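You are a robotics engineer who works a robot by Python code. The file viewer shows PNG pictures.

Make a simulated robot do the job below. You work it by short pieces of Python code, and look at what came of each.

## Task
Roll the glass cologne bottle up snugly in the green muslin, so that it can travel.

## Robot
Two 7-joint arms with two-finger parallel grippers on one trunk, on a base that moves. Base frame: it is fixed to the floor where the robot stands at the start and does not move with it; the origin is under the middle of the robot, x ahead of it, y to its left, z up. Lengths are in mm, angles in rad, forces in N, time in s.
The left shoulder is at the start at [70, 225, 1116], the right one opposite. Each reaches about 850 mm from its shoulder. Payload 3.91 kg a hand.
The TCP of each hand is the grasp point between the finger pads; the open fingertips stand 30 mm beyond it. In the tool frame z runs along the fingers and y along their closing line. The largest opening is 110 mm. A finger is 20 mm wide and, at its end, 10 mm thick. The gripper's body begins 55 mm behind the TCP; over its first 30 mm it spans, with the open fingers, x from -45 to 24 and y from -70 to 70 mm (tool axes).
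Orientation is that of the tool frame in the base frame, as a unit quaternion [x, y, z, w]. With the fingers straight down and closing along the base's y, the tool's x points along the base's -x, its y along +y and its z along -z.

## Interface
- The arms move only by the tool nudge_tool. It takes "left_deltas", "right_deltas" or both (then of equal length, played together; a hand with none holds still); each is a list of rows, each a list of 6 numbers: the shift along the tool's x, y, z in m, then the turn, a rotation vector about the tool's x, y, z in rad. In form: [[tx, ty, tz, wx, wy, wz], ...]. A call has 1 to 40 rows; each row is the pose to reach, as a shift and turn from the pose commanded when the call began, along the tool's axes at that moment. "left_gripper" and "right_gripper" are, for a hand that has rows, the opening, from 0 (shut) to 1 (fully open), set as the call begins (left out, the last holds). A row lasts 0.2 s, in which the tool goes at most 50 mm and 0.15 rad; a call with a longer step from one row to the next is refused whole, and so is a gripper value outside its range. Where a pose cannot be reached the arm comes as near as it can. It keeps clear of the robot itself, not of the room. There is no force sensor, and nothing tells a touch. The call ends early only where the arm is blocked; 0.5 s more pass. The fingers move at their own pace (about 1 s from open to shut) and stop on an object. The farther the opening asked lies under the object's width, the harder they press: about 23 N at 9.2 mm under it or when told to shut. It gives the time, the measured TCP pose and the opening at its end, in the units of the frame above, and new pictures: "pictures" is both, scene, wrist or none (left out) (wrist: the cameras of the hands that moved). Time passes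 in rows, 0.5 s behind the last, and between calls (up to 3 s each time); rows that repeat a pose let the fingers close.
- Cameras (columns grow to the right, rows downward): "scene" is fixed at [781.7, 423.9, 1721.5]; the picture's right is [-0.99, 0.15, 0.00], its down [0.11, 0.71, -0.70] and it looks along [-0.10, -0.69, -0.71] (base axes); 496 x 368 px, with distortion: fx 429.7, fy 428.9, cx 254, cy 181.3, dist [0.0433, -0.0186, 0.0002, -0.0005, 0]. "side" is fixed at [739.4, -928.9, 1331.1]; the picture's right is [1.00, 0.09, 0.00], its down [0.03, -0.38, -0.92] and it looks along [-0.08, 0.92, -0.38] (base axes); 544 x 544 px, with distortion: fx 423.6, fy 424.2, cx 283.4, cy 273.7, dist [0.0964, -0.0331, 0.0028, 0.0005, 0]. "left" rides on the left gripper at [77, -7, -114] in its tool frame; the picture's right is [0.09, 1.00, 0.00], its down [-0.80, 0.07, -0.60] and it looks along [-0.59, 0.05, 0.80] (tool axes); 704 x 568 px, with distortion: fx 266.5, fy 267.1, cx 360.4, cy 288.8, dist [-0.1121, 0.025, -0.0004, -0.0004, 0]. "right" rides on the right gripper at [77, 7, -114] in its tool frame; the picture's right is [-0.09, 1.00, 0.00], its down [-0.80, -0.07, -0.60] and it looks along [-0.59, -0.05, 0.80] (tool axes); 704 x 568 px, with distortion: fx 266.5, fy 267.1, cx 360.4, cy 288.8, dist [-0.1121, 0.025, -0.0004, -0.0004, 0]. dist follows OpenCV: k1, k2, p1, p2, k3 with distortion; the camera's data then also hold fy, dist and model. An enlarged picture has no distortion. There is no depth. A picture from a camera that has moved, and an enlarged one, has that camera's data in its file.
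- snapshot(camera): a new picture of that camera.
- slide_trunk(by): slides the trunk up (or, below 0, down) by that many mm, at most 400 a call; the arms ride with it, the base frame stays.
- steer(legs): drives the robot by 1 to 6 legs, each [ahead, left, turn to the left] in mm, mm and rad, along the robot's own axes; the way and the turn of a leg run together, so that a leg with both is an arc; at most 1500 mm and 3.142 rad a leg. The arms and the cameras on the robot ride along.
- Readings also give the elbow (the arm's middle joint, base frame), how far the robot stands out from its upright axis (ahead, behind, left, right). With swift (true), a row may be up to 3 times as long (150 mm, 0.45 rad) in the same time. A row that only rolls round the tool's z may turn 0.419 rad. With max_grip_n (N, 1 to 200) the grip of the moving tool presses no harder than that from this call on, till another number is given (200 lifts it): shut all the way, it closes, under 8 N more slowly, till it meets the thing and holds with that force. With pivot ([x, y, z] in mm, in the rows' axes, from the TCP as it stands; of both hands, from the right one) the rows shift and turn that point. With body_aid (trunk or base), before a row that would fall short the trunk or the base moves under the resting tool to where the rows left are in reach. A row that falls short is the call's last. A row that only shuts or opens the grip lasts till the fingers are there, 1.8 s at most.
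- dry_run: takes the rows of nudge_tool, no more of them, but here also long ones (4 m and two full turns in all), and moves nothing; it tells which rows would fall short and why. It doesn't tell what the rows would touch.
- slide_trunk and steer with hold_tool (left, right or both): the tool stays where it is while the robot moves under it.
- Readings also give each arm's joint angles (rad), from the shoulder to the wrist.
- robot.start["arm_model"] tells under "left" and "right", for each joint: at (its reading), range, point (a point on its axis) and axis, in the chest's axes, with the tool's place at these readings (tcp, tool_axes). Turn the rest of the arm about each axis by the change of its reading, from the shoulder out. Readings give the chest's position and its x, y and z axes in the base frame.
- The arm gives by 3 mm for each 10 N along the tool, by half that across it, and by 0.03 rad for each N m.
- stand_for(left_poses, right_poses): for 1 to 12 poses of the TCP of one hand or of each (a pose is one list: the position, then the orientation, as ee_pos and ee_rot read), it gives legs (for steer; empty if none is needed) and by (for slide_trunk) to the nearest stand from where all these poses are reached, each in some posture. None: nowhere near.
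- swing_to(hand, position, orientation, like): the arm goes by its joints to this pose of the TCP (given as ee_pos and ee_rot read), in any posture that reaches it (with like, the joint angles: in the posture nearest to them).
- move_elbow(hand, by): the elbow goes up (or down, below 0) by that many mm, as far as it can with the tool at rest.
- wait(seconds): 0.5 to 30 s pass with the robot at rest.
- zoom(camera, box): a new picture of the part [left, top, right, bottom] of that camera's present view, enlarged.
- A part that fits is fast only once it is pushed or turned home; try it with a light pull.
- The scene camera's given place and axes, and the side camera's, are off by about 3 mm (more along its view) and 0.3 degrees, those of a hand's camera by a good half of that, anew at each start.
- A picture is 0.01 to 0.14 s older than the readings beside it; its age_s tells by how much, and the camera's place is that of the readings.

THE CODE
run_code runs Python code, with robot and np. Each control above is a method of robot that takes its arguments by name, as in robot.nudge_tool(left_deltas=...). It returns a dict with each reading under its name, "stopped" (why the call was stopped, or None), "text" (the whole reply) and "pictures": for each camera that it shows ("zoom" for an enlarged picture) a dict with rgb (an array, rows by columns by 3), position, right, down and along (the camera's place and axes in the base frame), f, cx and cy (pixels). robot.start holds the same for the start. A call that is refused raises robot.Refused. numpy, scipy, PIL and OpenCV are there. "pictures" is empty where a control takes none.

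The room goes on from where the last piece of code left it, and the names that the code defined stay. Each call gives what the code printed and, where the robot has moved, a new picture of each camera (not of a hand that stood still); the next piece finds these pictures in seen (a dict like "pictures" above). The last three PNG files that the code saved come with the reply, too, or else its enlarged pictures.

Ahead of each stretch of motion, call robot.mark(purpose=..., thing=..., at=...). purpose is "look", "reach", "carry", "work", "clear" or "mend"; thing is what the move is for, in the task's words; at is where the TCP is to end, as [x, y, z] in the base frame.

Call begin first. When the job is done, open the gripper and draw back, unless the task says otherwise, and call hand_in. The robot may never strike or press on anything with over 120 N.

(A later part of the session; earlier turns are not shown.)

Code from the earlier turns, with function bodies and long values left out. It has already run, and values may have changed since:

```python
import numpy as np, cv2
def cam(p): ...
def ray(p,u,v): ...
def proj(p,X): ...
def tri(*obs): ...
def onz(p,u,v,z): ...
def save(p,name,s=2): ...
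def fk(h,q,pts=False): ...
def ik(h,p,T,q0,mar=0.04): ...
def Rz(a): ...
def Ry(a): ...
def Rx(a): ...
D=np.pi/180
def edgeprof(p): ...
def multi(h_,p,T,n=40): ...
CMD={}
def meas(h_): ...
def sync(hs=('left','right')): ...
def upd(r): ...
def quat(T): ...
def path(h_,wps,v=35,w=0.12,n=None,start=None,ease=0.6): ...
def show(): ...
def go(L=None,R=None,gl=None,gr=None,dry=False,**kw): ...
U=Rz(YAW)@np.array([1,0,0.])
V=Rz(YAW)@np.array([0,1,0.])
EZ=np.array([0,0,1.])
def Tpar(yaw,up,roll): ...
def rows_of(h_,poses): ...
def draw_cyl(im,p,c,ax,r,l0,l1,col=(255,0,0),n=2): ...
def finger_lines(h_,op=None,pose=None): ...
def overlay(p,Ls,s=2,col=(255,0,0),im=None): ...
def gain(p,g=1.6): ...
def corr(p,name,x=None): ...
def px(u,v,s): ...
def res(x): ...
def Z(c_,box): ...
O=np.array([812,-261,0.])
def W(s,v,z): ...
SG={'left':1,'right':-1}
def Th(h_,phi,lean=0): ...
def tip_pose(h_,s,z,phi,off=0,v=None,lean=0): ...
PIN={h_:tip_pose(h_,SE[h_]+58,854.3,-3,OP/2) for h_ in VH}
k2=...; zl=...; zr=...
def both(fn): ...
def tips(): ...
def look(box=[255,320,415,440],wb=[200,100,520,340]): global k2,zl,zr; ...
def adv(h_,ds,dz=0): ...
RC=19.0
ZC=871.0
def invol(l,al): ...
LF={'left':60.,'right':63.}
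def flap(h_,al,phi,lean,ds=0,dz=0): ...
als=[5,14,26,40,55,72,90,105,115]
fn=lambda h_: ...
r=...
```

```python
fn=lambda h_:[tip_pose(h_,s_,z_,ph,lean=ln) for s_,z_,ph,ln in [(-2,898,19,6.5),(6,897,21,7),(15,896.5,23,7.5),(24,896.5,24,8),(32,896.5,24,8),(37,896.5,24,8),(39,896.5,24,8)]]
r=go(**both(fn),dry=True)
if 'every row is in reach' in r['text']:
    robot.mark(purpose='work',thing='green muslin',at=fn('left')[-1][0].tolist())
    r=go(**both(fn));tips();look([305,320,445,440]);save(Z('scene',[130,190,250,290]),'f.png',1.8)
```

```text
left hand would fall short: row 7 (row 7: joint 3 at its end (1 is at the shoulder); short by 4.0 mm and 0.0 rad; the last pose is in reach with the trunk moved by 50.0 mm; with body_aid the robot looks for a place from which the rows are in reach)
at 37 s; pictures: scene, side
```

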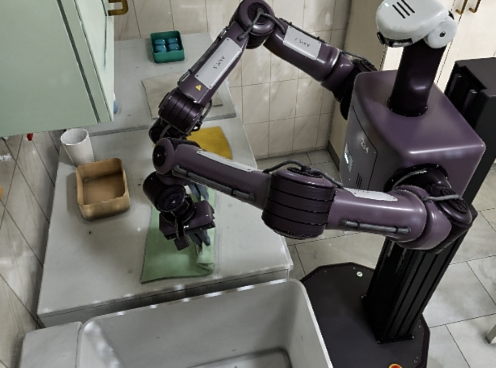

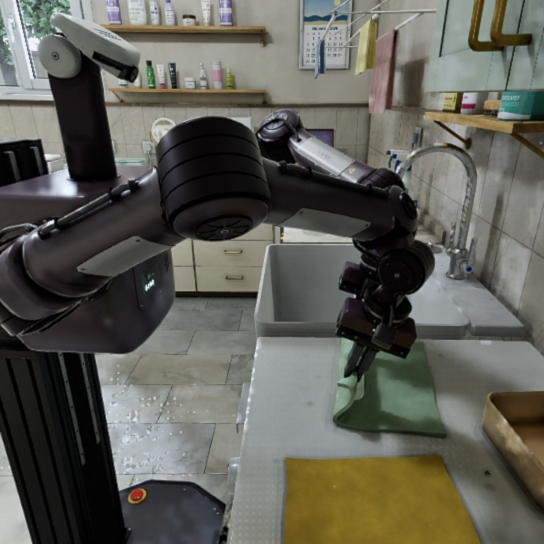

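```python
fn=lambda h_:[tip_pose(h_,s_,z_,ph,lean=ln) for s_,z_,ph,ln in [(-2,898,18,6.5),(6,897,19,7),(15,896.5,20,7.5),(24,896.5,20,8),(32,896.5,20,8),(37,896.5,20,8),(39,896.5,20,8)]]
r=go(**both(fn),dry=True)
if 'every row is in reach' in r['text']:
    robot.mark(purpose='work',thing='green muslin',at=fn('left')[-1][0].tolist())
    r=go(**both(fn));tips();look([305,320,445,440]);save(Z('scene',[130,190,250,290]),'f.png',1.8)
```

```text
every row is in reach
left [ 865.  -190.5  925.2] err [-0.  -2.   0.8] [ 0.008 -0.002  0.006] open 4.6 q [ 2.03 -0.04 -2.42  1.   -1.21  1.19  0.9 ] elb [661.2, -43.9, 1233.6]
right [ 854.7 -337.9  923.7] err [-2.5  0.7 -0.7] [-0.005  0.003 -0.002] open 4.9 q [ 2.06  0.11 -2.37  1.14 -1.18  1.1   1.01] elb [656.2, -491.3, 1244.9]
t 39.1 chest [317.7, -247.7, 1116.4] stopped None
left rear pad tip s,v,z [ 37.   69.1 898. ] front [ 41.3  69.2 896.5]
right rear pad tip s,v,z [ 34.1 -70.5 896.6] front [ 38.7 -70.5 894.9]
at 39 s; pictures: scene, right, left, side, d.png, e.png, f.png
```

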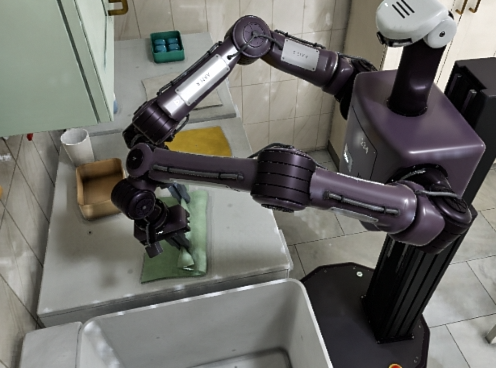

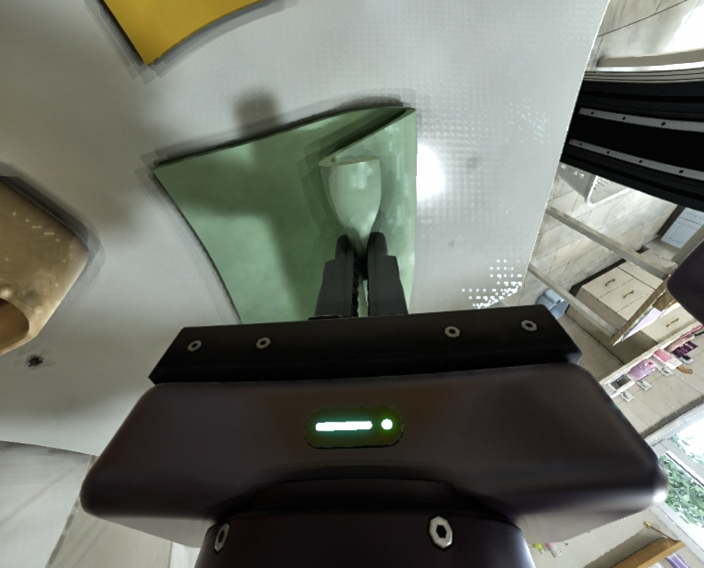

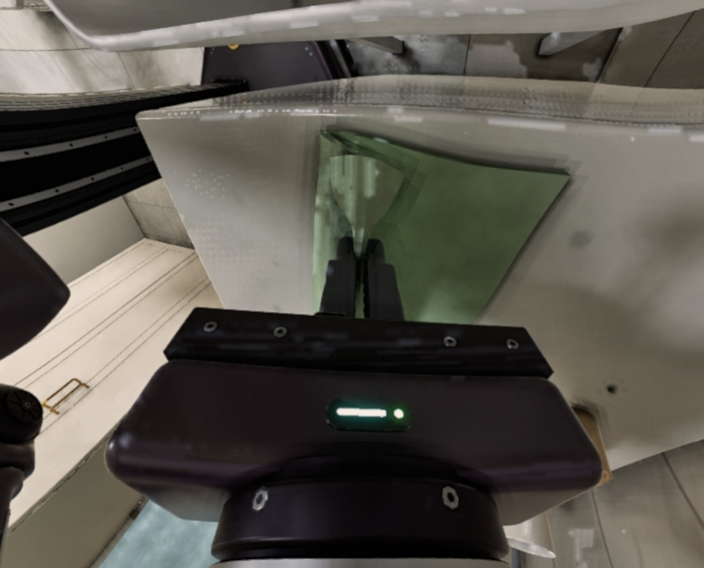

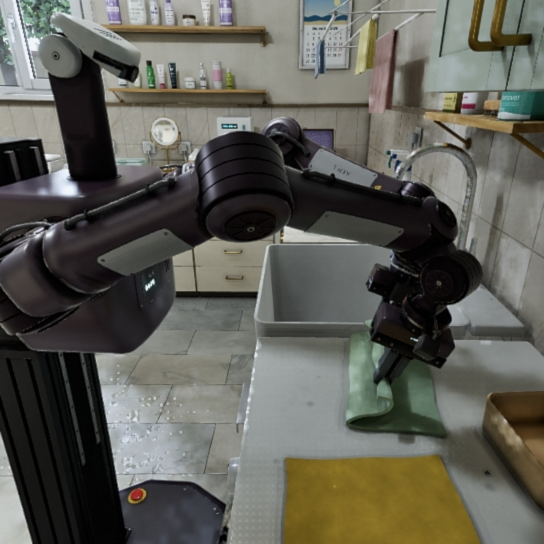

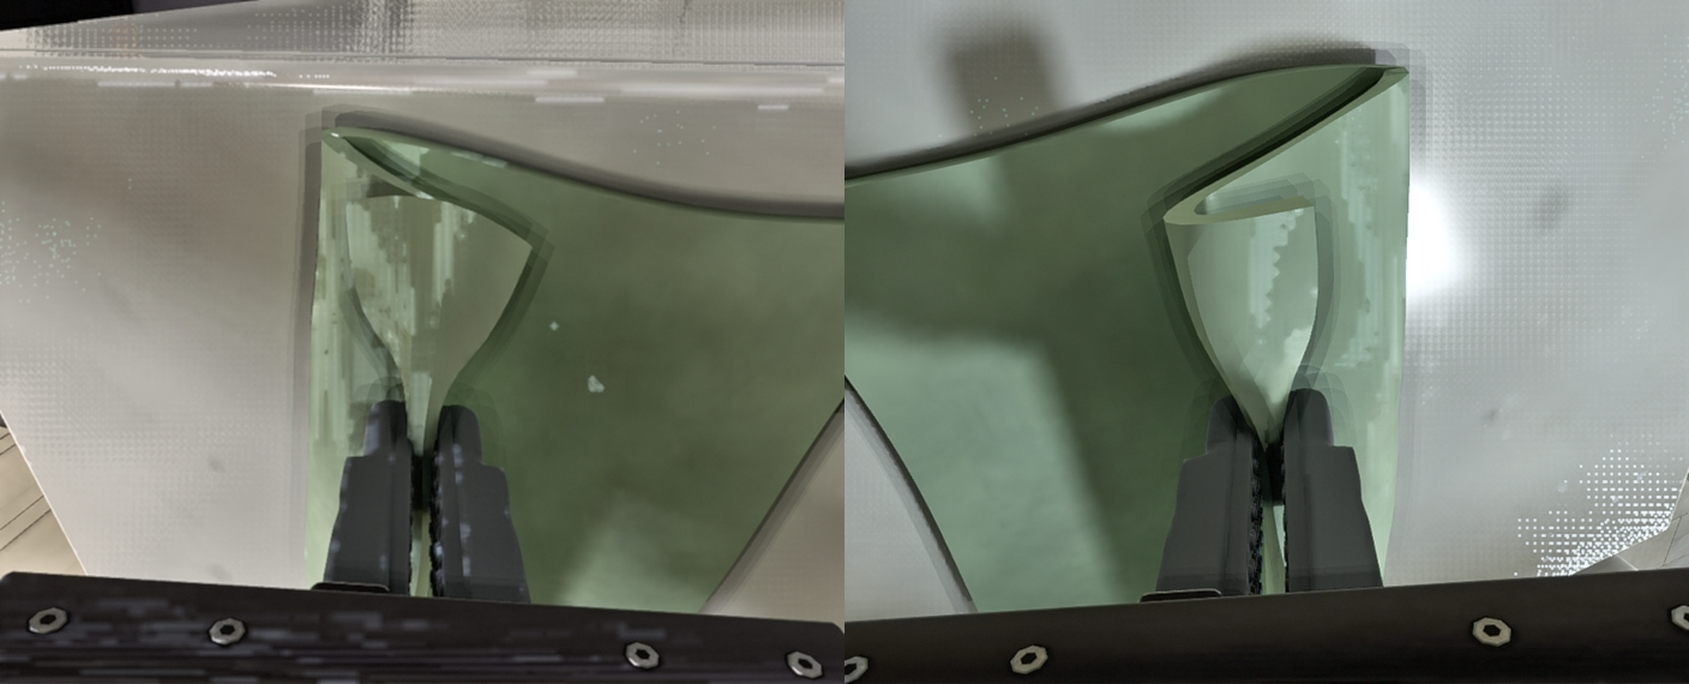

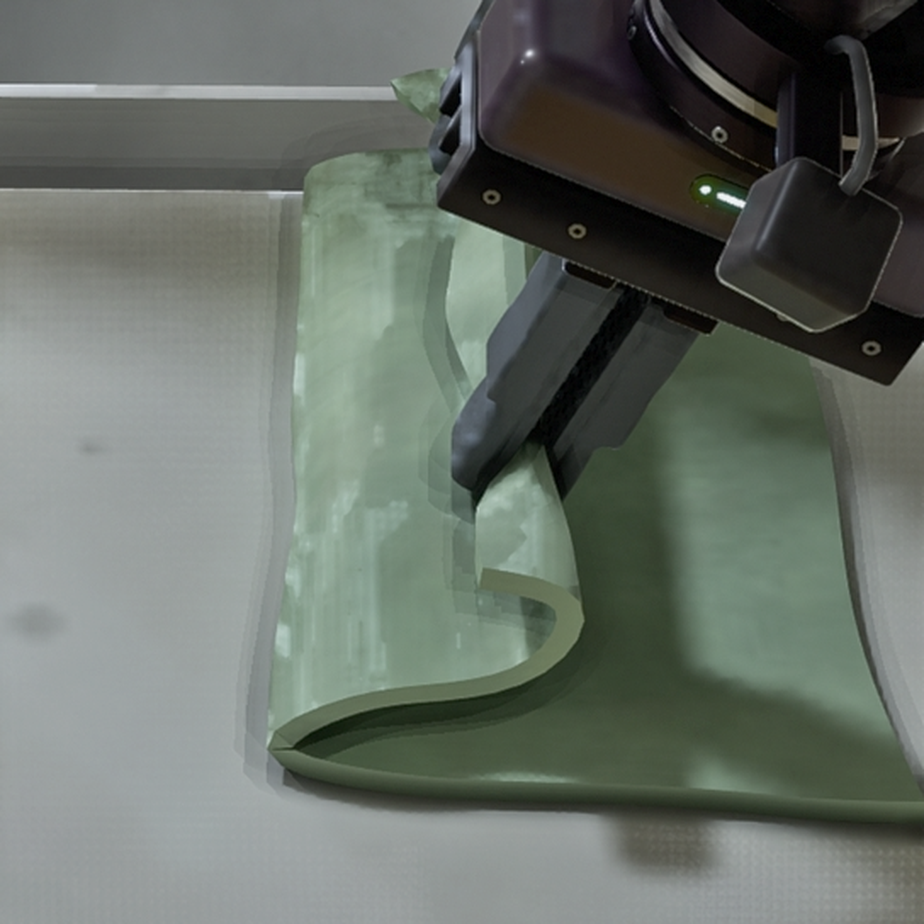

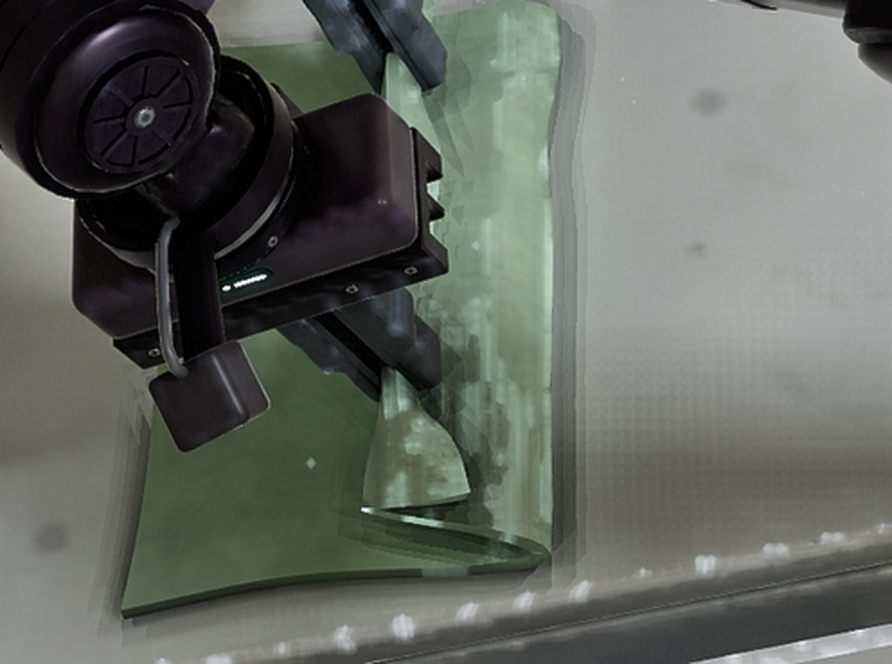

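```python
def sv(X): X=np.array(X)-O;return np.round([X@U,X@V,X[2]],1)
def tsv(*obs):
    X,er=tri(*obs);return sv(X),er
def S_(u,v,s=1.7): return (k2,*px(u,v,s))
def R2(u,v): return (zr,*px(u-844,v,1.2))
def L2(u,v): return (zl,*px(u,v,1.2))
sc=Z('scene',[130,190,250,290])
print('right corner',tsv(S_(483,570),R2(1314,207)))
print('right crease',tsv(S_(583,620),R2(1165,219)))
print('right rear fold',tsv(S_(268,748),R2(1408,72)))
print('left corner',tsv((sc,*px(469,492,1.8)),L2(343,207),S_(392,80)))
print('left crease',tsv((sc,*px(362,508,1.8)),L2(532,245)))
print('left rear fold',tsv((sc,*px(551,556,1.8)),L2(322,133)))
print('far left',tsv((sc,*px(122,610,1.8)),(corr(seen['left'],'left'),570,175)))
print('far right',sv(onz(corr(seen['right'],'right'),154,168,855)))
for u,v in [(303,230),(297,350),(293,450),(288,570),(278,670)]: print('rear side',sv(onz(k2,*px(u,v,1.7),873)))
for u,v in [(552,450),(551,300),(550,150)]: print('rear scene',sv(onz(sc,*px(u,v,1.8),871)))
```

```text
right corner (array([  29.3, -127.5,  909.1]), [0.1, 0.1])
right crease (array([  53.6, -126.9,  896.8]), [0.8, 0.8])
right rear fold (array([ -16.9, -135.5,  859.3]), [0.5, 0.5])
left corner (array([ 16.7, 121.8, 898.2]), [0.9, 0.9, 0.1])
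left crease (array([ 54.7, 117.3, 885.3]), [0.3, 0.3])
left rear fold (array([ -8.1, 123.9, 858.1]), [1.0, 1.0])
far left (array([140.4, 130.3, 855.2]), [0.1, 0.1])
far right [ 134.  -133.8  855. ]
rear side [ -9.1  71.3 873. ]
rear side [-10.8   8.1 873. ]
rear side [-11.8 -38.3 873. ]
rear side [-12.9 -87.8 873. ]
rear side [ -15.1 -125.   873. ]
rear scene [ -9.7  89.6 871. ]
rear scene [-10.6  23.1 871. ]
rear scene [-11.5 -50.  871. ]
at 39 s; pictures: 100_zoom.png
```

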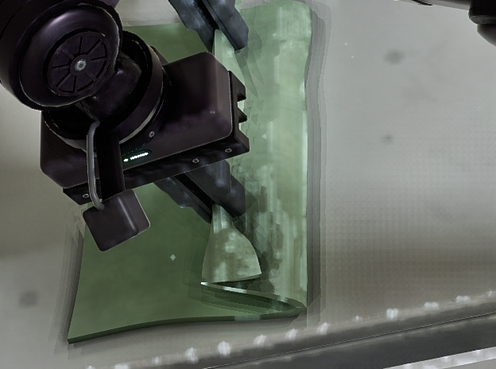

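```python
robot.mark(purpose='work',thing='green muslin',at=CMD['left'][0].tolist())
r=go(**both(lambda h_:[CMD[h_]]),gl=72,gr=72)
tips();look([305,320,445,440]);sc=Z('scene',[130,190,250,290]);save(sc,'f.png',1.8)
```

```text
left [ 863.7 -187.6  924.5] err [-1.3  0.9  0.1] [ 0.002 -0.002  0.007] open 72.1 q [ 2.03 -0.03 -2.41  1.01 -1.21  1.19  0.9 ] elb [658.9, -42.7, 1235.9]
right [ 856.1 -340.   922.8] err [-1.1 -1.4 -1.6] [-0.     0.003 -0.006] open 72.4 q [ 2.06  0.12 -2.37  1.14 -1.18  1.1   1.01] elb [657.2, -490.6, 1243.8]
t 40.3 chest [317.8, -247.6, 1116.4] stopped None
left rear pad tip s,v,z [  3.8  71.5 908.8] front [ 71.6  72.1 884.3]
right rear pad tip s,v,z [  4.  -72.1 907.4] front [ 71.9 -72.6 882.4]
at 40 s; pictures: scene, right, left, side, d.png, e.png, f.png
```

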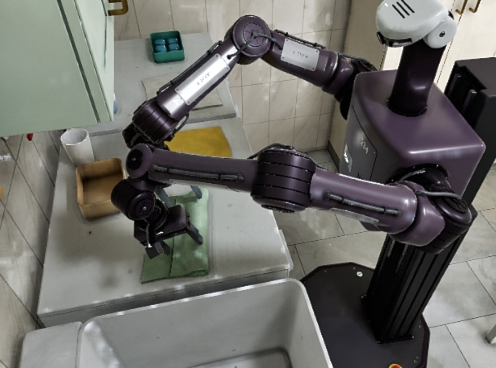

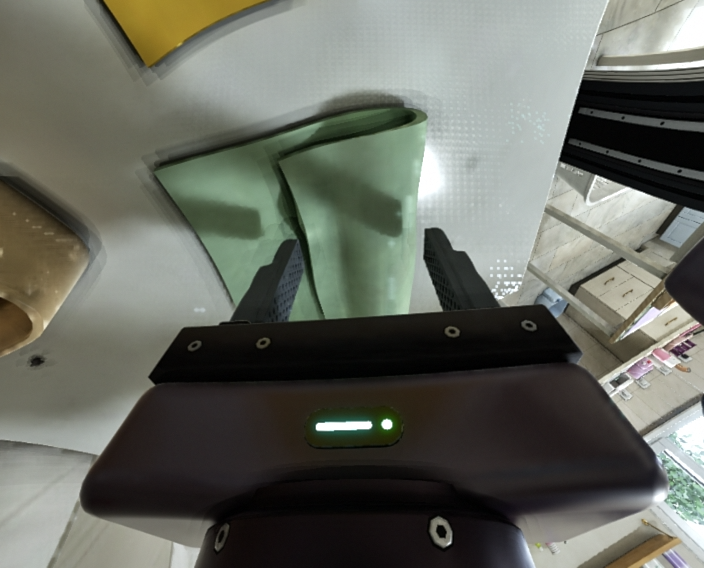

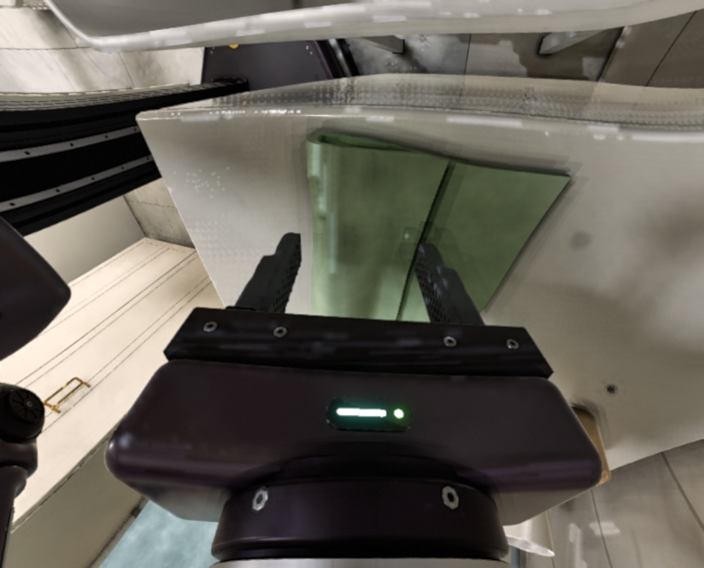

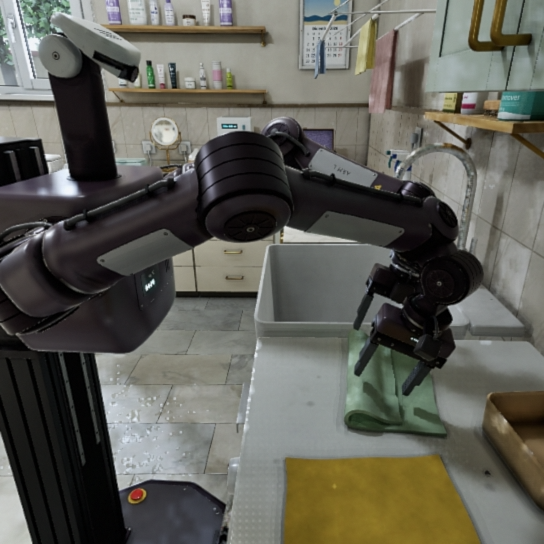

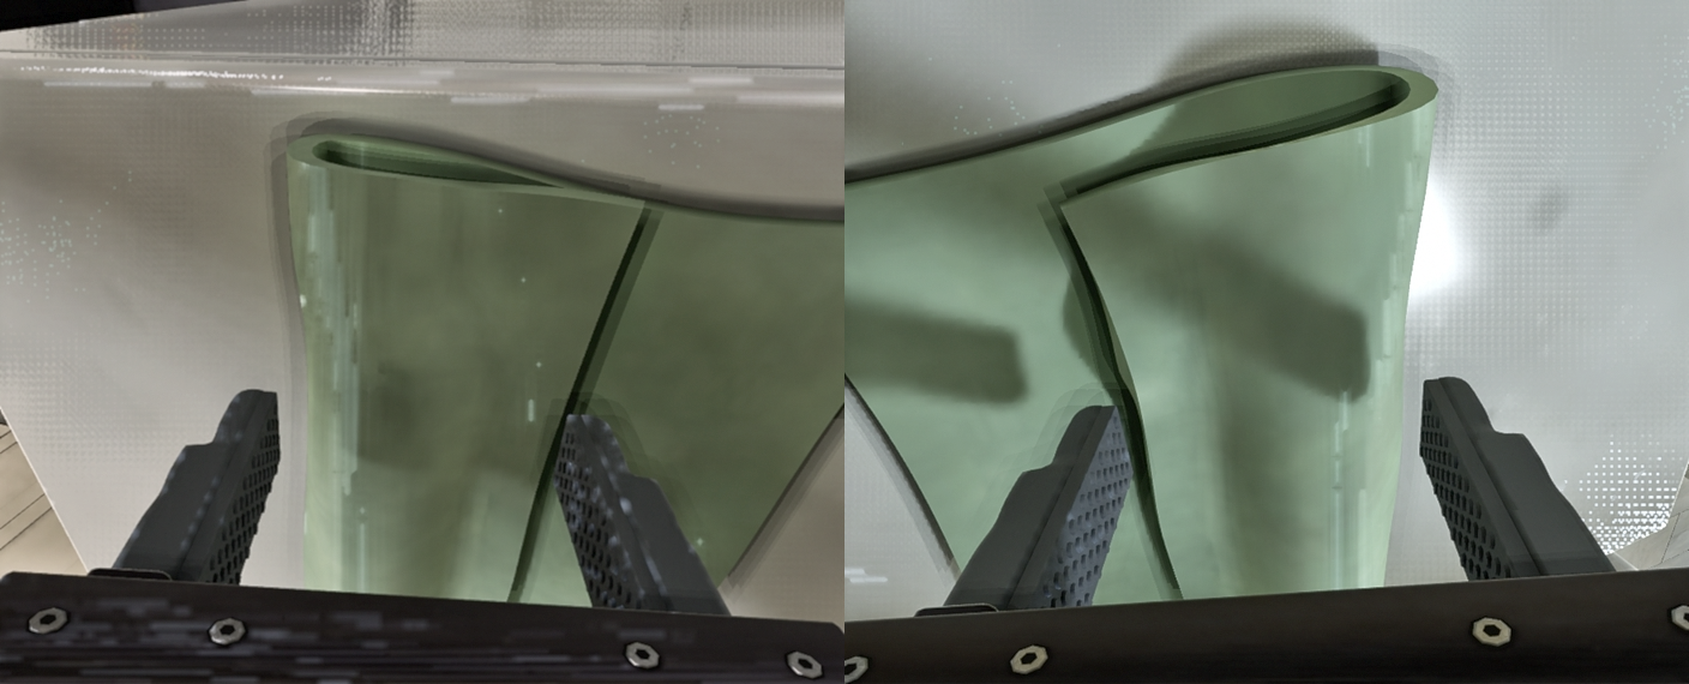

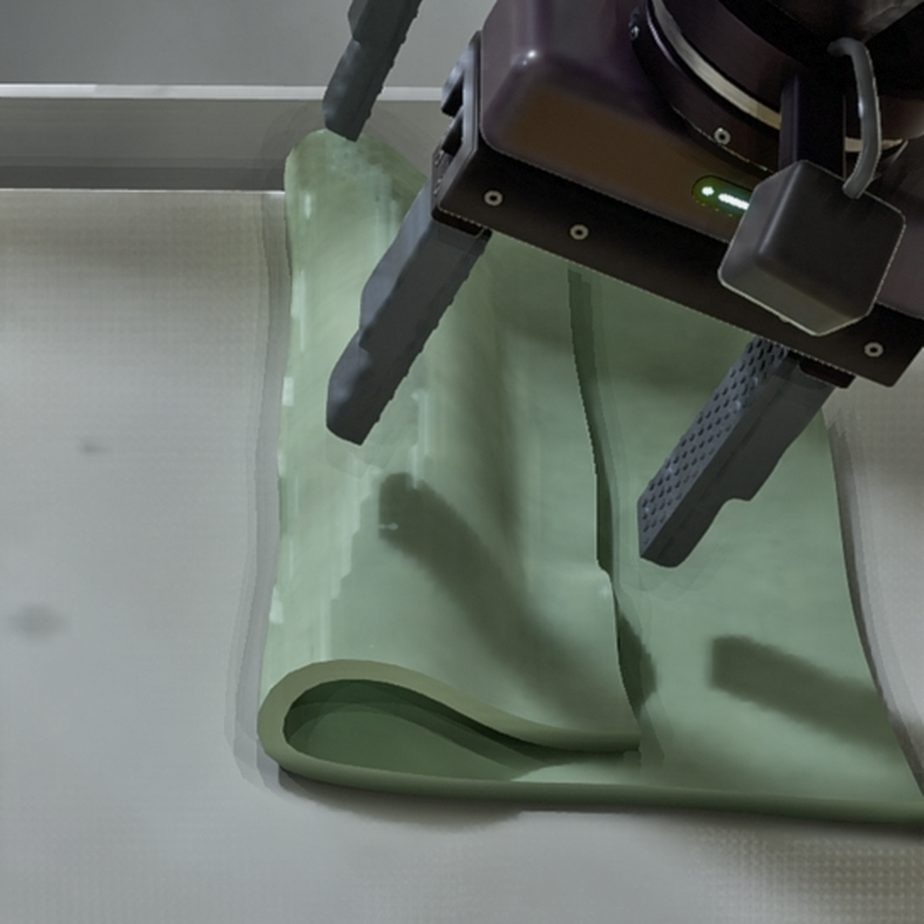

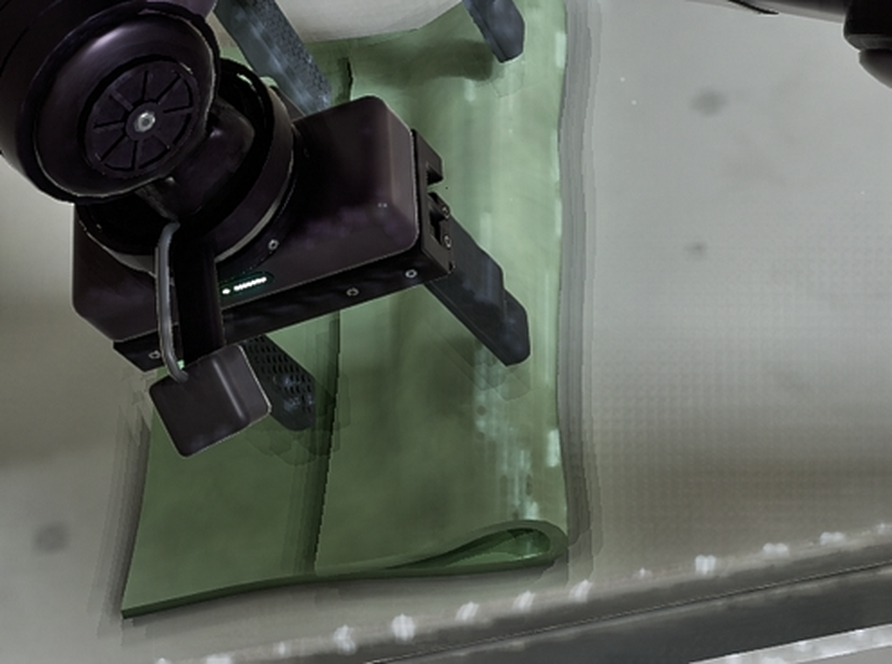

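```python
print('right corner',tsv(S_(639,738),R2(1060,208)))
print('right rear',tsv(S_(257,722),R2(1438,90)))
print('left corner',tsv((sc,*px(318,570,1.8)),L2(645,204)))
print('left rear',tsv((sc,*px(566,548,1.8)),L2(289,150)))
for u,v in [(287,200),(290,270),(283,380),(278,480),(277,570),(268,650)]: print('rear side',sv(onz(k2,*px(u,v,1.7),873)))
for u,v in [(563,480),(561,400),(560,300),(560,150),(566,60)]: print('rear scene',sv(onz(sc,*px(u,v,1.8),871)))
for u,v in [(570,290),(580,380),(597,480),(598,560),(615,620),(625,690)]: print('edge side',sv(onz(k2,*px(u,v,1.7),861)))
for u,v in [(600,310),(560,410),(530,520),(510,600)]: print('edge left',sv(onz(zl,*px(u,v,1.2),861)))
def profile(p,v0,pts,s=1): 
    out=[]
    for u,v in pts:
        o,d_=ray(p,*px(u,v,s));t=(v0-(o-O)@V)/(d_@V);out.append(sv(o+t*d_)[[0,2]])
    return np.array(out)
print(profile(k2,-130,[(639,745),(580,742),(520,727),(460,700),(400,677),(340,670),(290,688),(271,725),(295,765),(380,785),(500,792)],1.7))
k3=Z('side',[335,385,425,445]);save(gain(k3,1.3),'d.png',1.8)
k4=Z('scene',[155,240,225,292]);save(gain(k4,1.3),'e.png',1.8)
```

```text
right corner (array([  70.6, -124.1,  862.1]), [1.4, 1.4])
right rear (array([ -20.2, -133.9,  865.9]), [1.1, 1.1])
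left corner (array([ 74.5, 121.8, 855.7]), [1.2, 1.2])
left rear (array([-14.2, 121. , 860.9]), [2.7, 2.7])
rear side [-13.9  87.8 873. ]
rear side [-12.9  48.8 873. ]
rear side [-14.7  -6.8 873. ]
rear side [-15.6 -51.7 873. ]
rear side [-15.6 -88.1 873. ]
rear side [ -17.5 -118.2  873. ]
rear scene [-13.3 102.6 871. ]
rear scene [-13.3  68.4 871. ]
rear scene [-13.9  23.4 871. ]
rear scene [-15.4 -49.6 871. ]
rear scene [-18.8 -96.6 871. ]
edge side [ 69.9  68.6 861. ]
edge side [ 68.7  22.5 861. ]
edge side [ 69.1 -23.4 861. ]
edge side [ 66.2 -57.2 861. ]
edge side [ 68.2 -80.3 861. ]
edge side [  68.  -105.9  861. ]
edge left [ 73.   97.4 861. ]
edge left [ 70.3  65.5 861. ]
edge left [ 71.   20.5 861. ]
edge left [ 72.4 -22.4 861. ]
[[ 68.2 865.6]
 [ 55.  864.8]
 [ 41.  867.5]
 [ 26.8 873.6]
 [ 12.7 878.6]
 [ -1.1 879. ]
 [-12.3 872.3]
 [-16.1 860.9]
 [ -9.8 849.7]
 [ 10.4 846.2]
 [ 38.2 847.8]]
at 40 s; pictures: d.png, e.png
```

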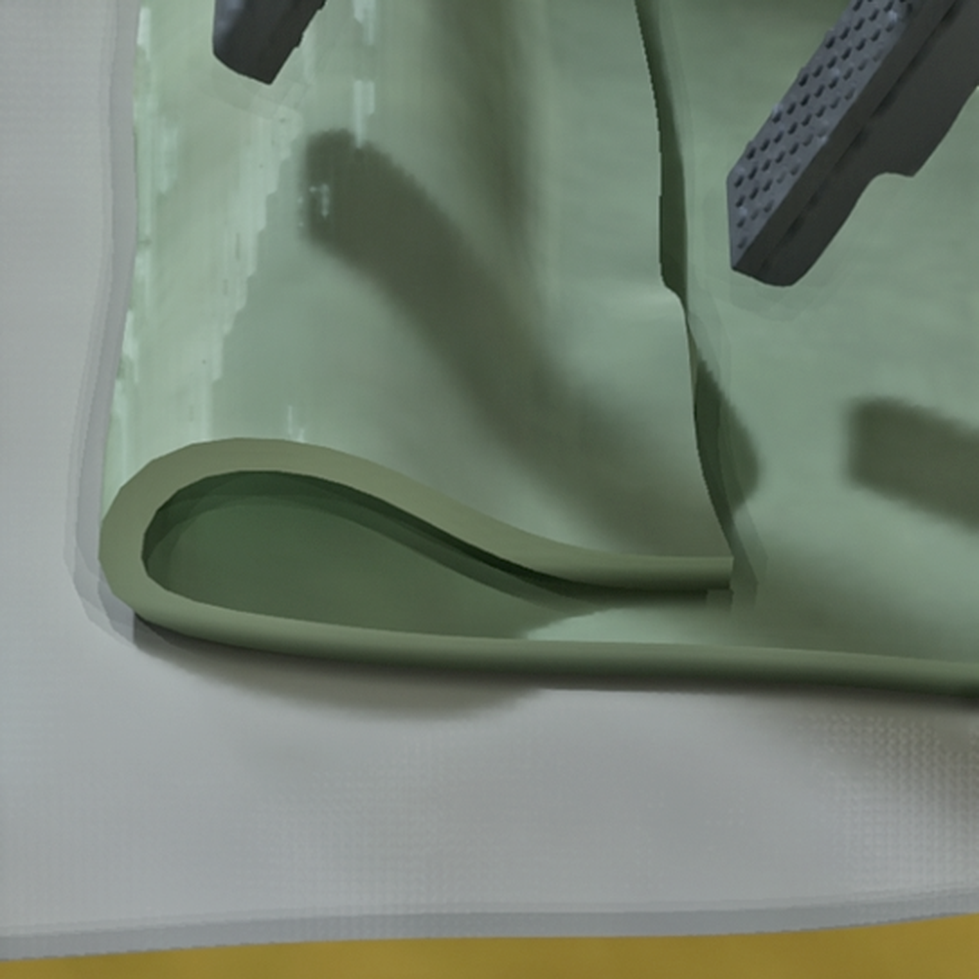

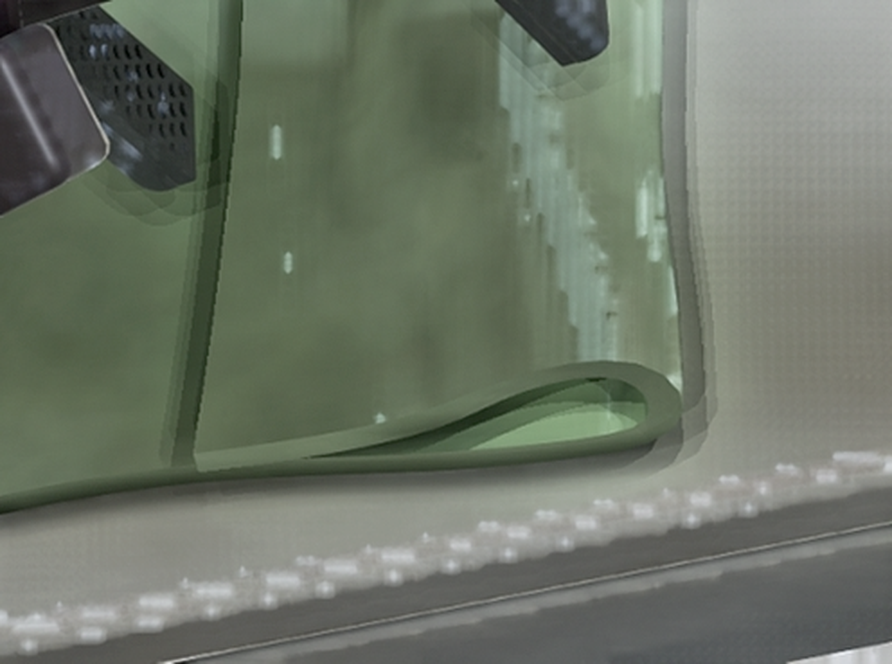

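```python
VH={'left':50,'right':-58}
OPN=62
def K2pose(h_,s,z,phi,lean=8,op=None,v=None): return tip_pose(h_,s,z,phi,off=-(op or OPN)/2,lean=lean,v=v)
def backstroke(s0,Rc,b0=30,b1=-40,r=20,n=9):
    L1=r*b0*D;L2=9;L3=-r*b1*D;tot=L1+L2+L3;out=[]
    for d_ in np.linspace(0,tot,n):
        if d_<=L1: b=b0*D-d_/r;out.append((s0-d_+Rc*np.sin(b)+10,ZC+Rc*np.cos(b)))
        elif d_<=L1+L2: out.append((s0-d_+10*(1-(d_-L1)/L2),ZC+Rc))
        else: b=-(d_-L1-L2)/r;out.append((s0-d_+Rc*np.sin(b),ZC+Rc*np.cos(b)))
    return out
RCs={'left':18.8,'right':19.5}
def fn(h_):
    st=backstroke(11,RCs[h_]);v0=71*SG[h_]
    app=[K2pose(h_,10,906,15,v=v0+(VH[h_]-v0)*0.25),K2pose(h_,20,903,9,v=v0+(VH[h_]-v0)*0.6),K2pose(h_,st[0][0],897,3,v=v0+(VH[h_]-v0)*0.92),K2pose(h_,st[0][0]+1,891,0)]
    return app+[K2pose(h_,s_,z_,0) for s_,z_ in st]
print(np.round(backstroke(11,19.5),1))
def centre_pose(h_,s,z,phi,t=4,lean=8,v=None):
    T=Th(h_,phi,lean);return (W(s,VH[h_] if v is None else v,z)-(30-t)*T[:,2],T)
r=go(**both(lambda h_:fn(h_)+[centre_pose(h_,-22,872,-22),centre_pose(h_,-2,879,30)]),dry=True)
```

```text
[[ 30.8 887.9]
 [ 22.9 889.5]
 [ 14.7 890.4]
 [  6.2 890.5]
 [ -2.7 890.5]
 [-11.3 890.5]
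 [-19.5 889.7]
 [-27.4 888.2]
 [-35.  885.9]]
every row is in reach
at 40 s; pictures: scene, side
```

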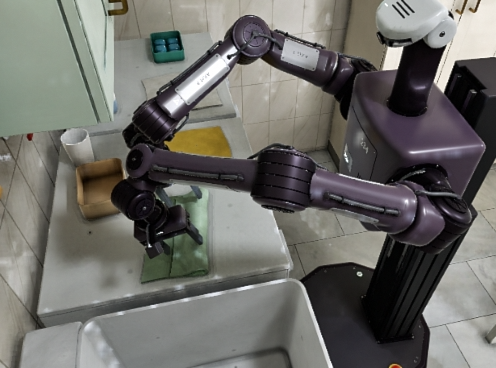

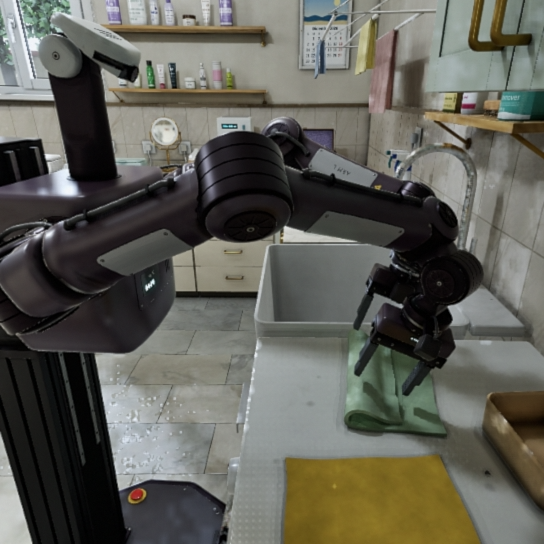

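```python
FULL={h_:fn(h_) for h_ in VH}
robot.mark(purpose='work',thing='green muslin',at=FULL['left'][-1][0].tolist())
r=go(**both(lambda h_:FULL[h_][:10]),gl=OPN,gr=OPN)
tips();look([295,320,435,440]);sc=Z('scene',[130,190,250,290]);save(sc,'f.png',1.8)
```

```text
left [ 834.2 -208.3  919.7] err [-0.4 -0.4  0.2] [0.002 0.001 0.006] open 62.0 q [ 2.06  0.3  -2.05  1.55 -1.11  0.52  1.24] elb [645.7, 51.2, 1247.2]
right [ 826.1 -324.1  919.5] err [-2.3  0.  -0.7] [ 0.001  0.005 -0.003] open 62.3 q [ 2.13  0.39 -2.13  1.66 -1.05  0.52  1.33] elb [631.6, -566.4, 1257.5]
t 42.8 chest [317.9, -247.8, 1117.0] stopped None
left rear pad tip s,v,z [-11.6  49.5 890. ] front [ 50.4  49.9 890. ]
right rear pad tip s,v,z [-13.9 -58.  890. ] front [ 48.4 -58.2 889.6]
at 43 s; pictures: scene, right, left, side, d.png, e.png, f.png
```

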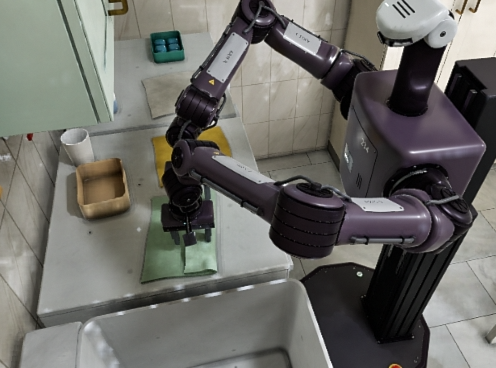

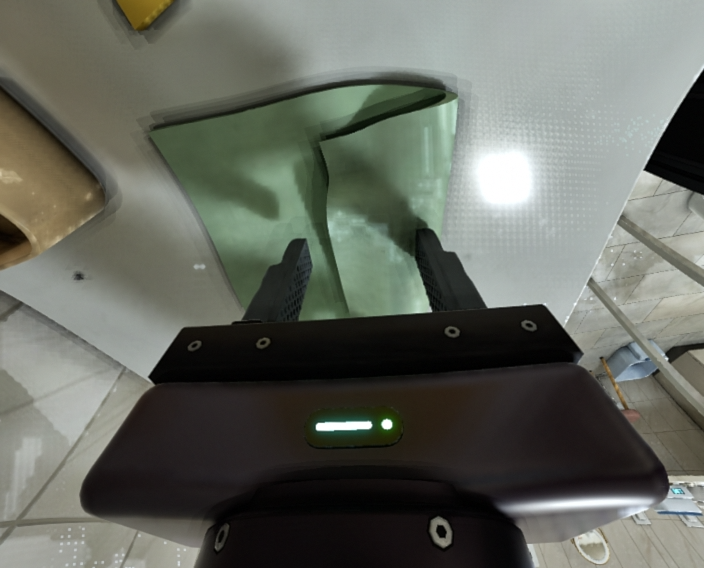

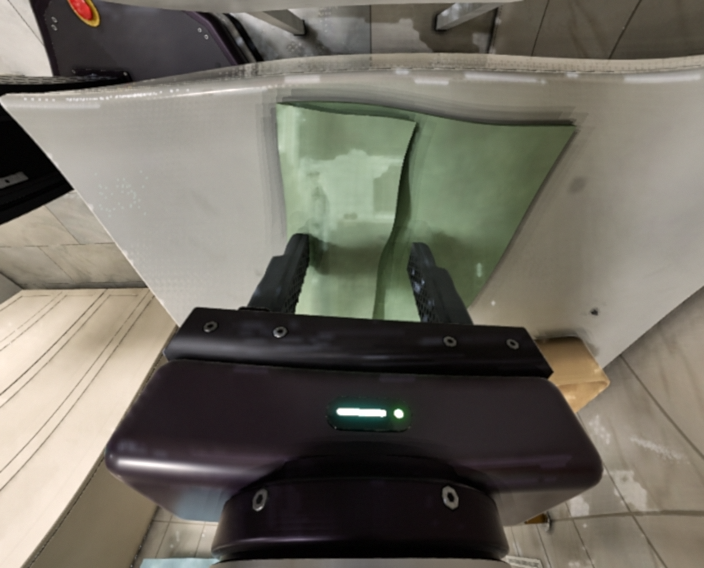

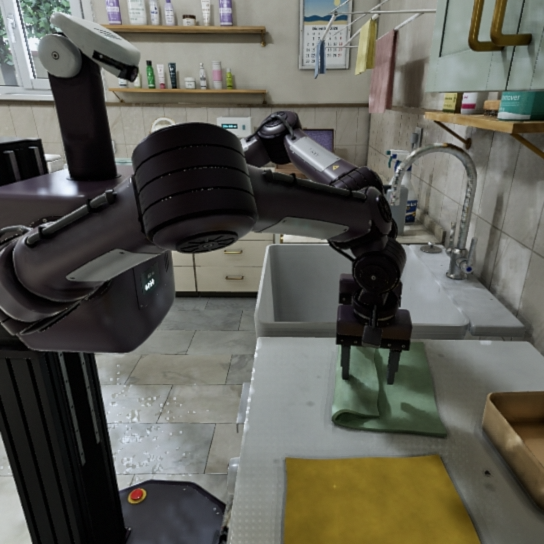

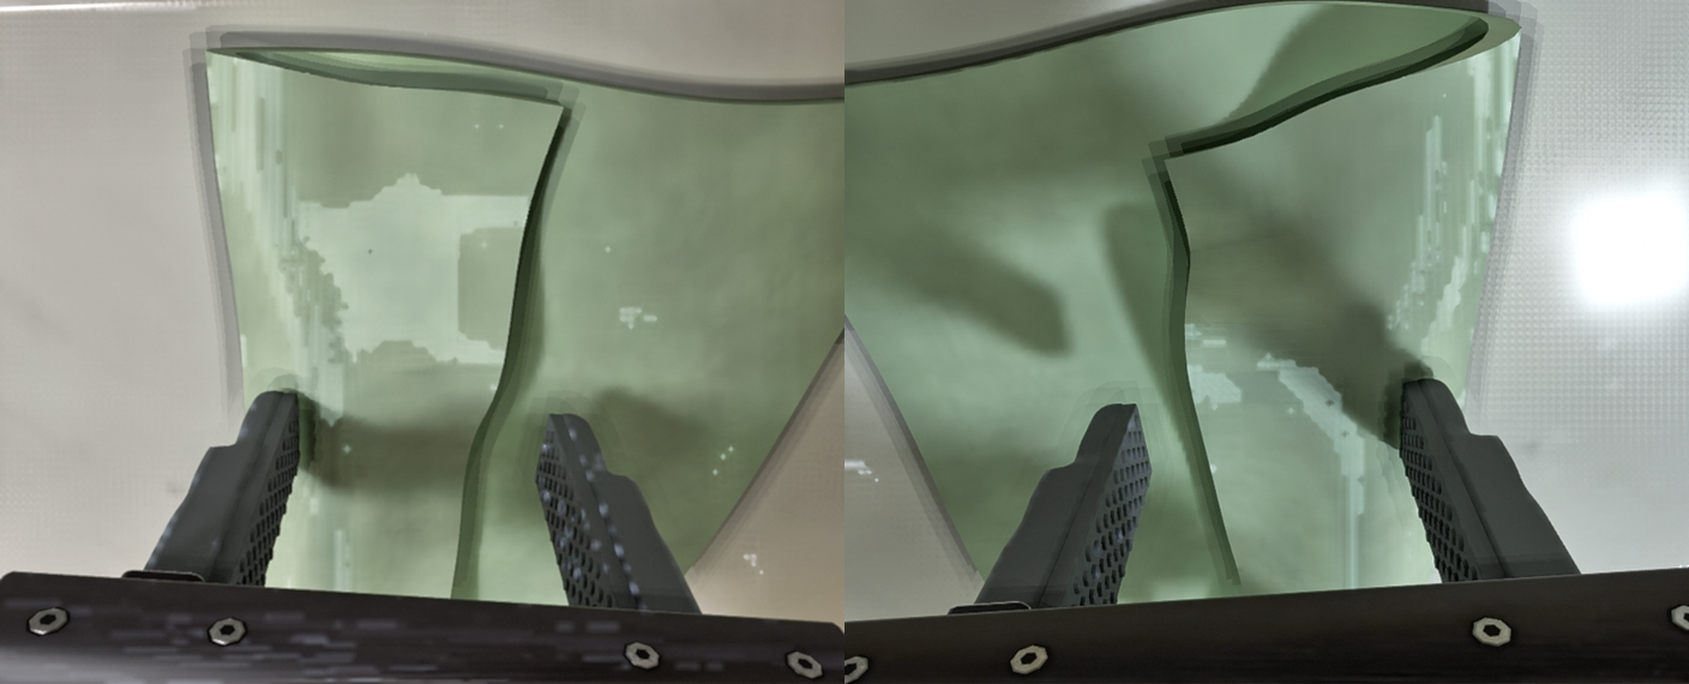

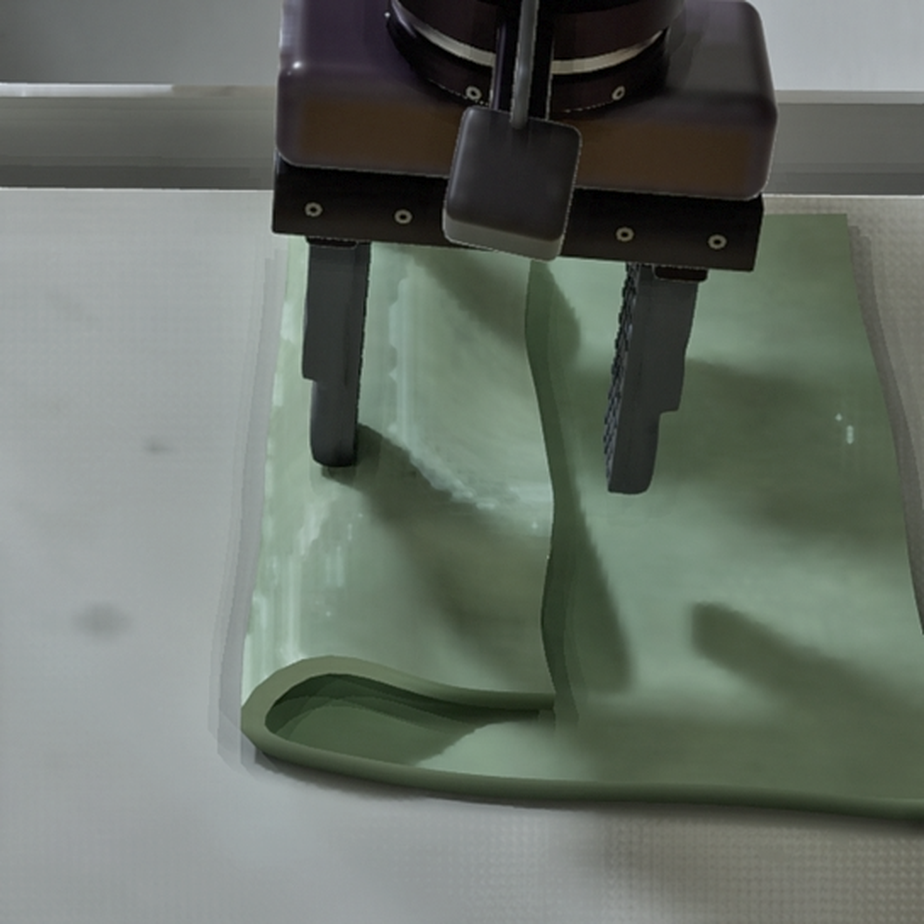

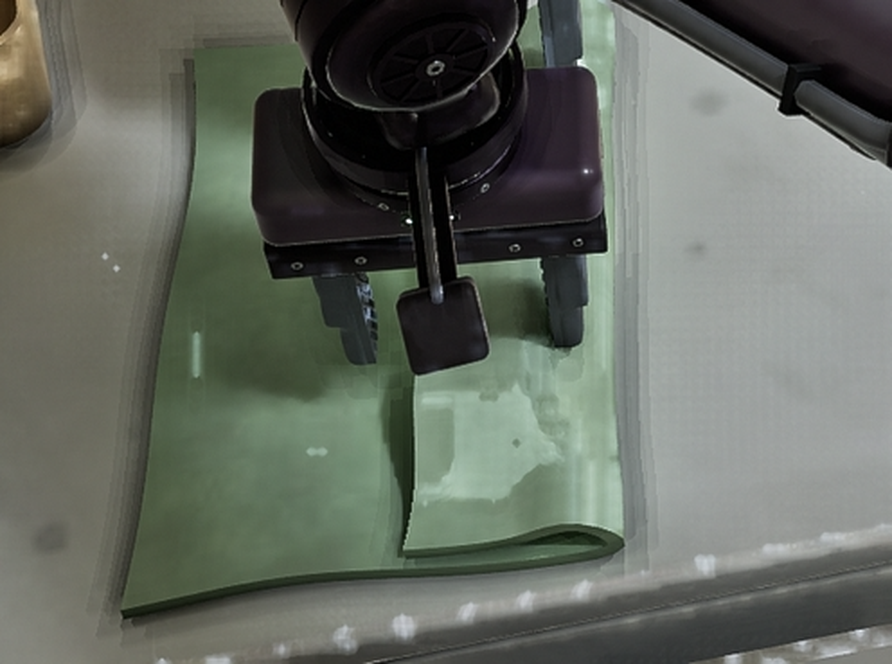

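```python
print('right corner',tsv(S_(553,697),R2(1165,158)))
print('right rear',tsv(S_(241,720),R2(1521,30)))
print('left corner',tsv((sc,*px(403,548,1.8)),L2(563,106)))
print('left rear',tsv((sc,*px(624,543,1.8)),L2(206,52)))
for u,v in [(288,260),(278,380),(268,470),(259,570),(247,650)]: print('rear side',sv(onz(k2,*px(u,v,1.7),873)))
for u,v in [(622,480),(619,400),(617,300),(615,150)]: print('rear scene',sv(onz(sc,*px(u,v,1.8),871)))
pr,Tr=meas('right')
tipc=pr+Tr@np.array([10,-31,30.]);sh=onz(k2,*px(700,655,1.7),855.5);print('tip',sv(tipc),'shadow',sv(sh),sv(onz(zr,*px(1072-844,352,1.2),855.5)))
tipc2=pr+Tr@np.array([-10,-41,30.]);sh2=onz(k2,*px(728,607,1.7),855.5);print('tip',sv(tipc2),'shadow',sv(sh2))
Ld=((sh-tipc)+(sh2-tipc2))/2;Ld/=-Ld[2];print('light per mm of height',Ld@U,Ld@V)
SH=np.array([sv(onz(k2,*px(u,v,1.7),855.5)) for u,v in [(575,480),(590,540),(605,580),(620,620),(632,670)]]);print(SH)
for u,v in [(527,320),(541,400),(552,480),(551,550),(542,610),(548,660)]:
    print([sv(onz(k2,*px(u,v,1.7),z)) for z in (865,875,885)])
print('wrist')
for u,v in [(1188,260),(1184,340),(1200,440),(1222,530)]:
    print([sv(onz(zr,*px(u-844,v,1.2),z)) for z in (865,875,885)])
for u,v in [(530,200),(512,320),(492,400),(470,470),(458,560)]:
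    print([sv(onz(zl,*px(u,v,1.2),z)) for z in (865,875,885)])
k3=Z('side',[325,365,415,445]);save(gain(k3,1.3),'d.png',1.8)
k4=Z('scene',[165,235,235,287]);save(gain(k4,1.3),'e.png',1.8)
```

```text
right corner (array([  34.8, -116.1,  863.4]), [0.1, 0.1])
right rear (array([ -39.3, -131.9,  861.6]), [1.0, 1.0])
left corner (array([ 43.2, 120.1, 863.3]), [0.0, 0.0])
left rear (array([-33.6, 121.8, 858.2]), [0.5, 0.5])
rear side [-32.4  51.3 873. ]
rear side [-33.6  -9.7 873. ]
rear side [-35.1 -50.4 873. ]
rear side [-36.1 -91.3 873. ]
rear side [ -37.9 -121.3  873. ]
rear scene [-33.9 104.7 871. ]
rear scene [-34.1  70.5 871. ]
rear scene [-35.   25.4 871. ]
rear scene [-36.7 -47.5 871. ]
tip [ 48.2 -68.1 888.2] shadow [ 73.  -86.3 855.5] [ 72.1 -67.9 855.5]
tip [ 58.3 -48.3 891. ] shadow [ 82.  -66.8 855.5]
light per mm of height 0.7118140263424967 -0.5385429774105307
[[ 47.2 -19.4 855.5]
 [ 49.3 -44.7 855.5]
 [ 51.9 -60.6 855.5]
 [ 54.5 -75.7 855.5]
 [ 55.9 -94.2 855.5]]
[array([ 36.8,  41.8, 865. ]), array([ 35.2,  26.5, 875. ]), array([ 33.6,  11.2, 885. ])]
[array([ 38.6,   2.7, 865. ]), array([ 37. , -11.8, 875. ]), array([ 35.3, -26.3, 885. ])]
[array([ 39.4, -33.3, 865. ]), array([ 37.8, -47. , 875. ]), array([ 36.1, -60.6, 885. ])]
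[array([ 37.4, -62.7, 865. ]), array([ 35.8, -75.7, 875. ]), array([ 34.3, -88.8, 885. ])]
[array([ 33.9, -86.6, 865. ]), array([ 32.3, -99.1, 875. ]), array([  30.8, -111.7,  885. ])]
[array([  34.2, -105.1,  865. ]), array([  32.8, -117.1,  875. ]), array([  31.2, -129.3,  885. ])]
wrist
[array([ 33.3, -94.2, 865. ]), array([ 31.9, -98.1, 875. ]), array([  30.5, -101.9,  885. ])]
[array([ 38.1, -73.4, 865. ]), array([ 36.4, -78.6, 875. ]), array([ 34.7, -83.8, 885. ])]
[array([ 39.3, -40.5, 865. ]), array([ 37.5, -47.8, 875. ]), array([ 35.7, -55.1, 885. ])]
[array([ 38. ,  -1.9, 865. ]), array([ 36.3, -11.6, 875. ]), array([ 34.6, -21.4, 885. ])]
[array([ 39.7, 101.2, 865. ]), array([ 38. , 104.1, 875. ]), array([ 36.2, 107.1, 885. ])]
[array([ 41.2,  71.3, 865. ]), array([ 39.4,  76.1, 875. ]), array([ 37.5,  80.9, 885. ])]
[array([ 40.,  46., 865.]), array([ 38.3,  52.3, 875. ]), array([ 36.6,  58.7, 885. ])]
[array([ 37.5,  19. , 865. ]), array([ 35.8,  27. , 875. ]), array([ 34.2,  35. , 885. ])]
[array([ 39.2, -24. , 865. ]), array([ 37.5, -13.3, 875. ]), array([ 35.8,  -2.5, 885. ])]
at 43 s; pictures: d.png, e.png
```

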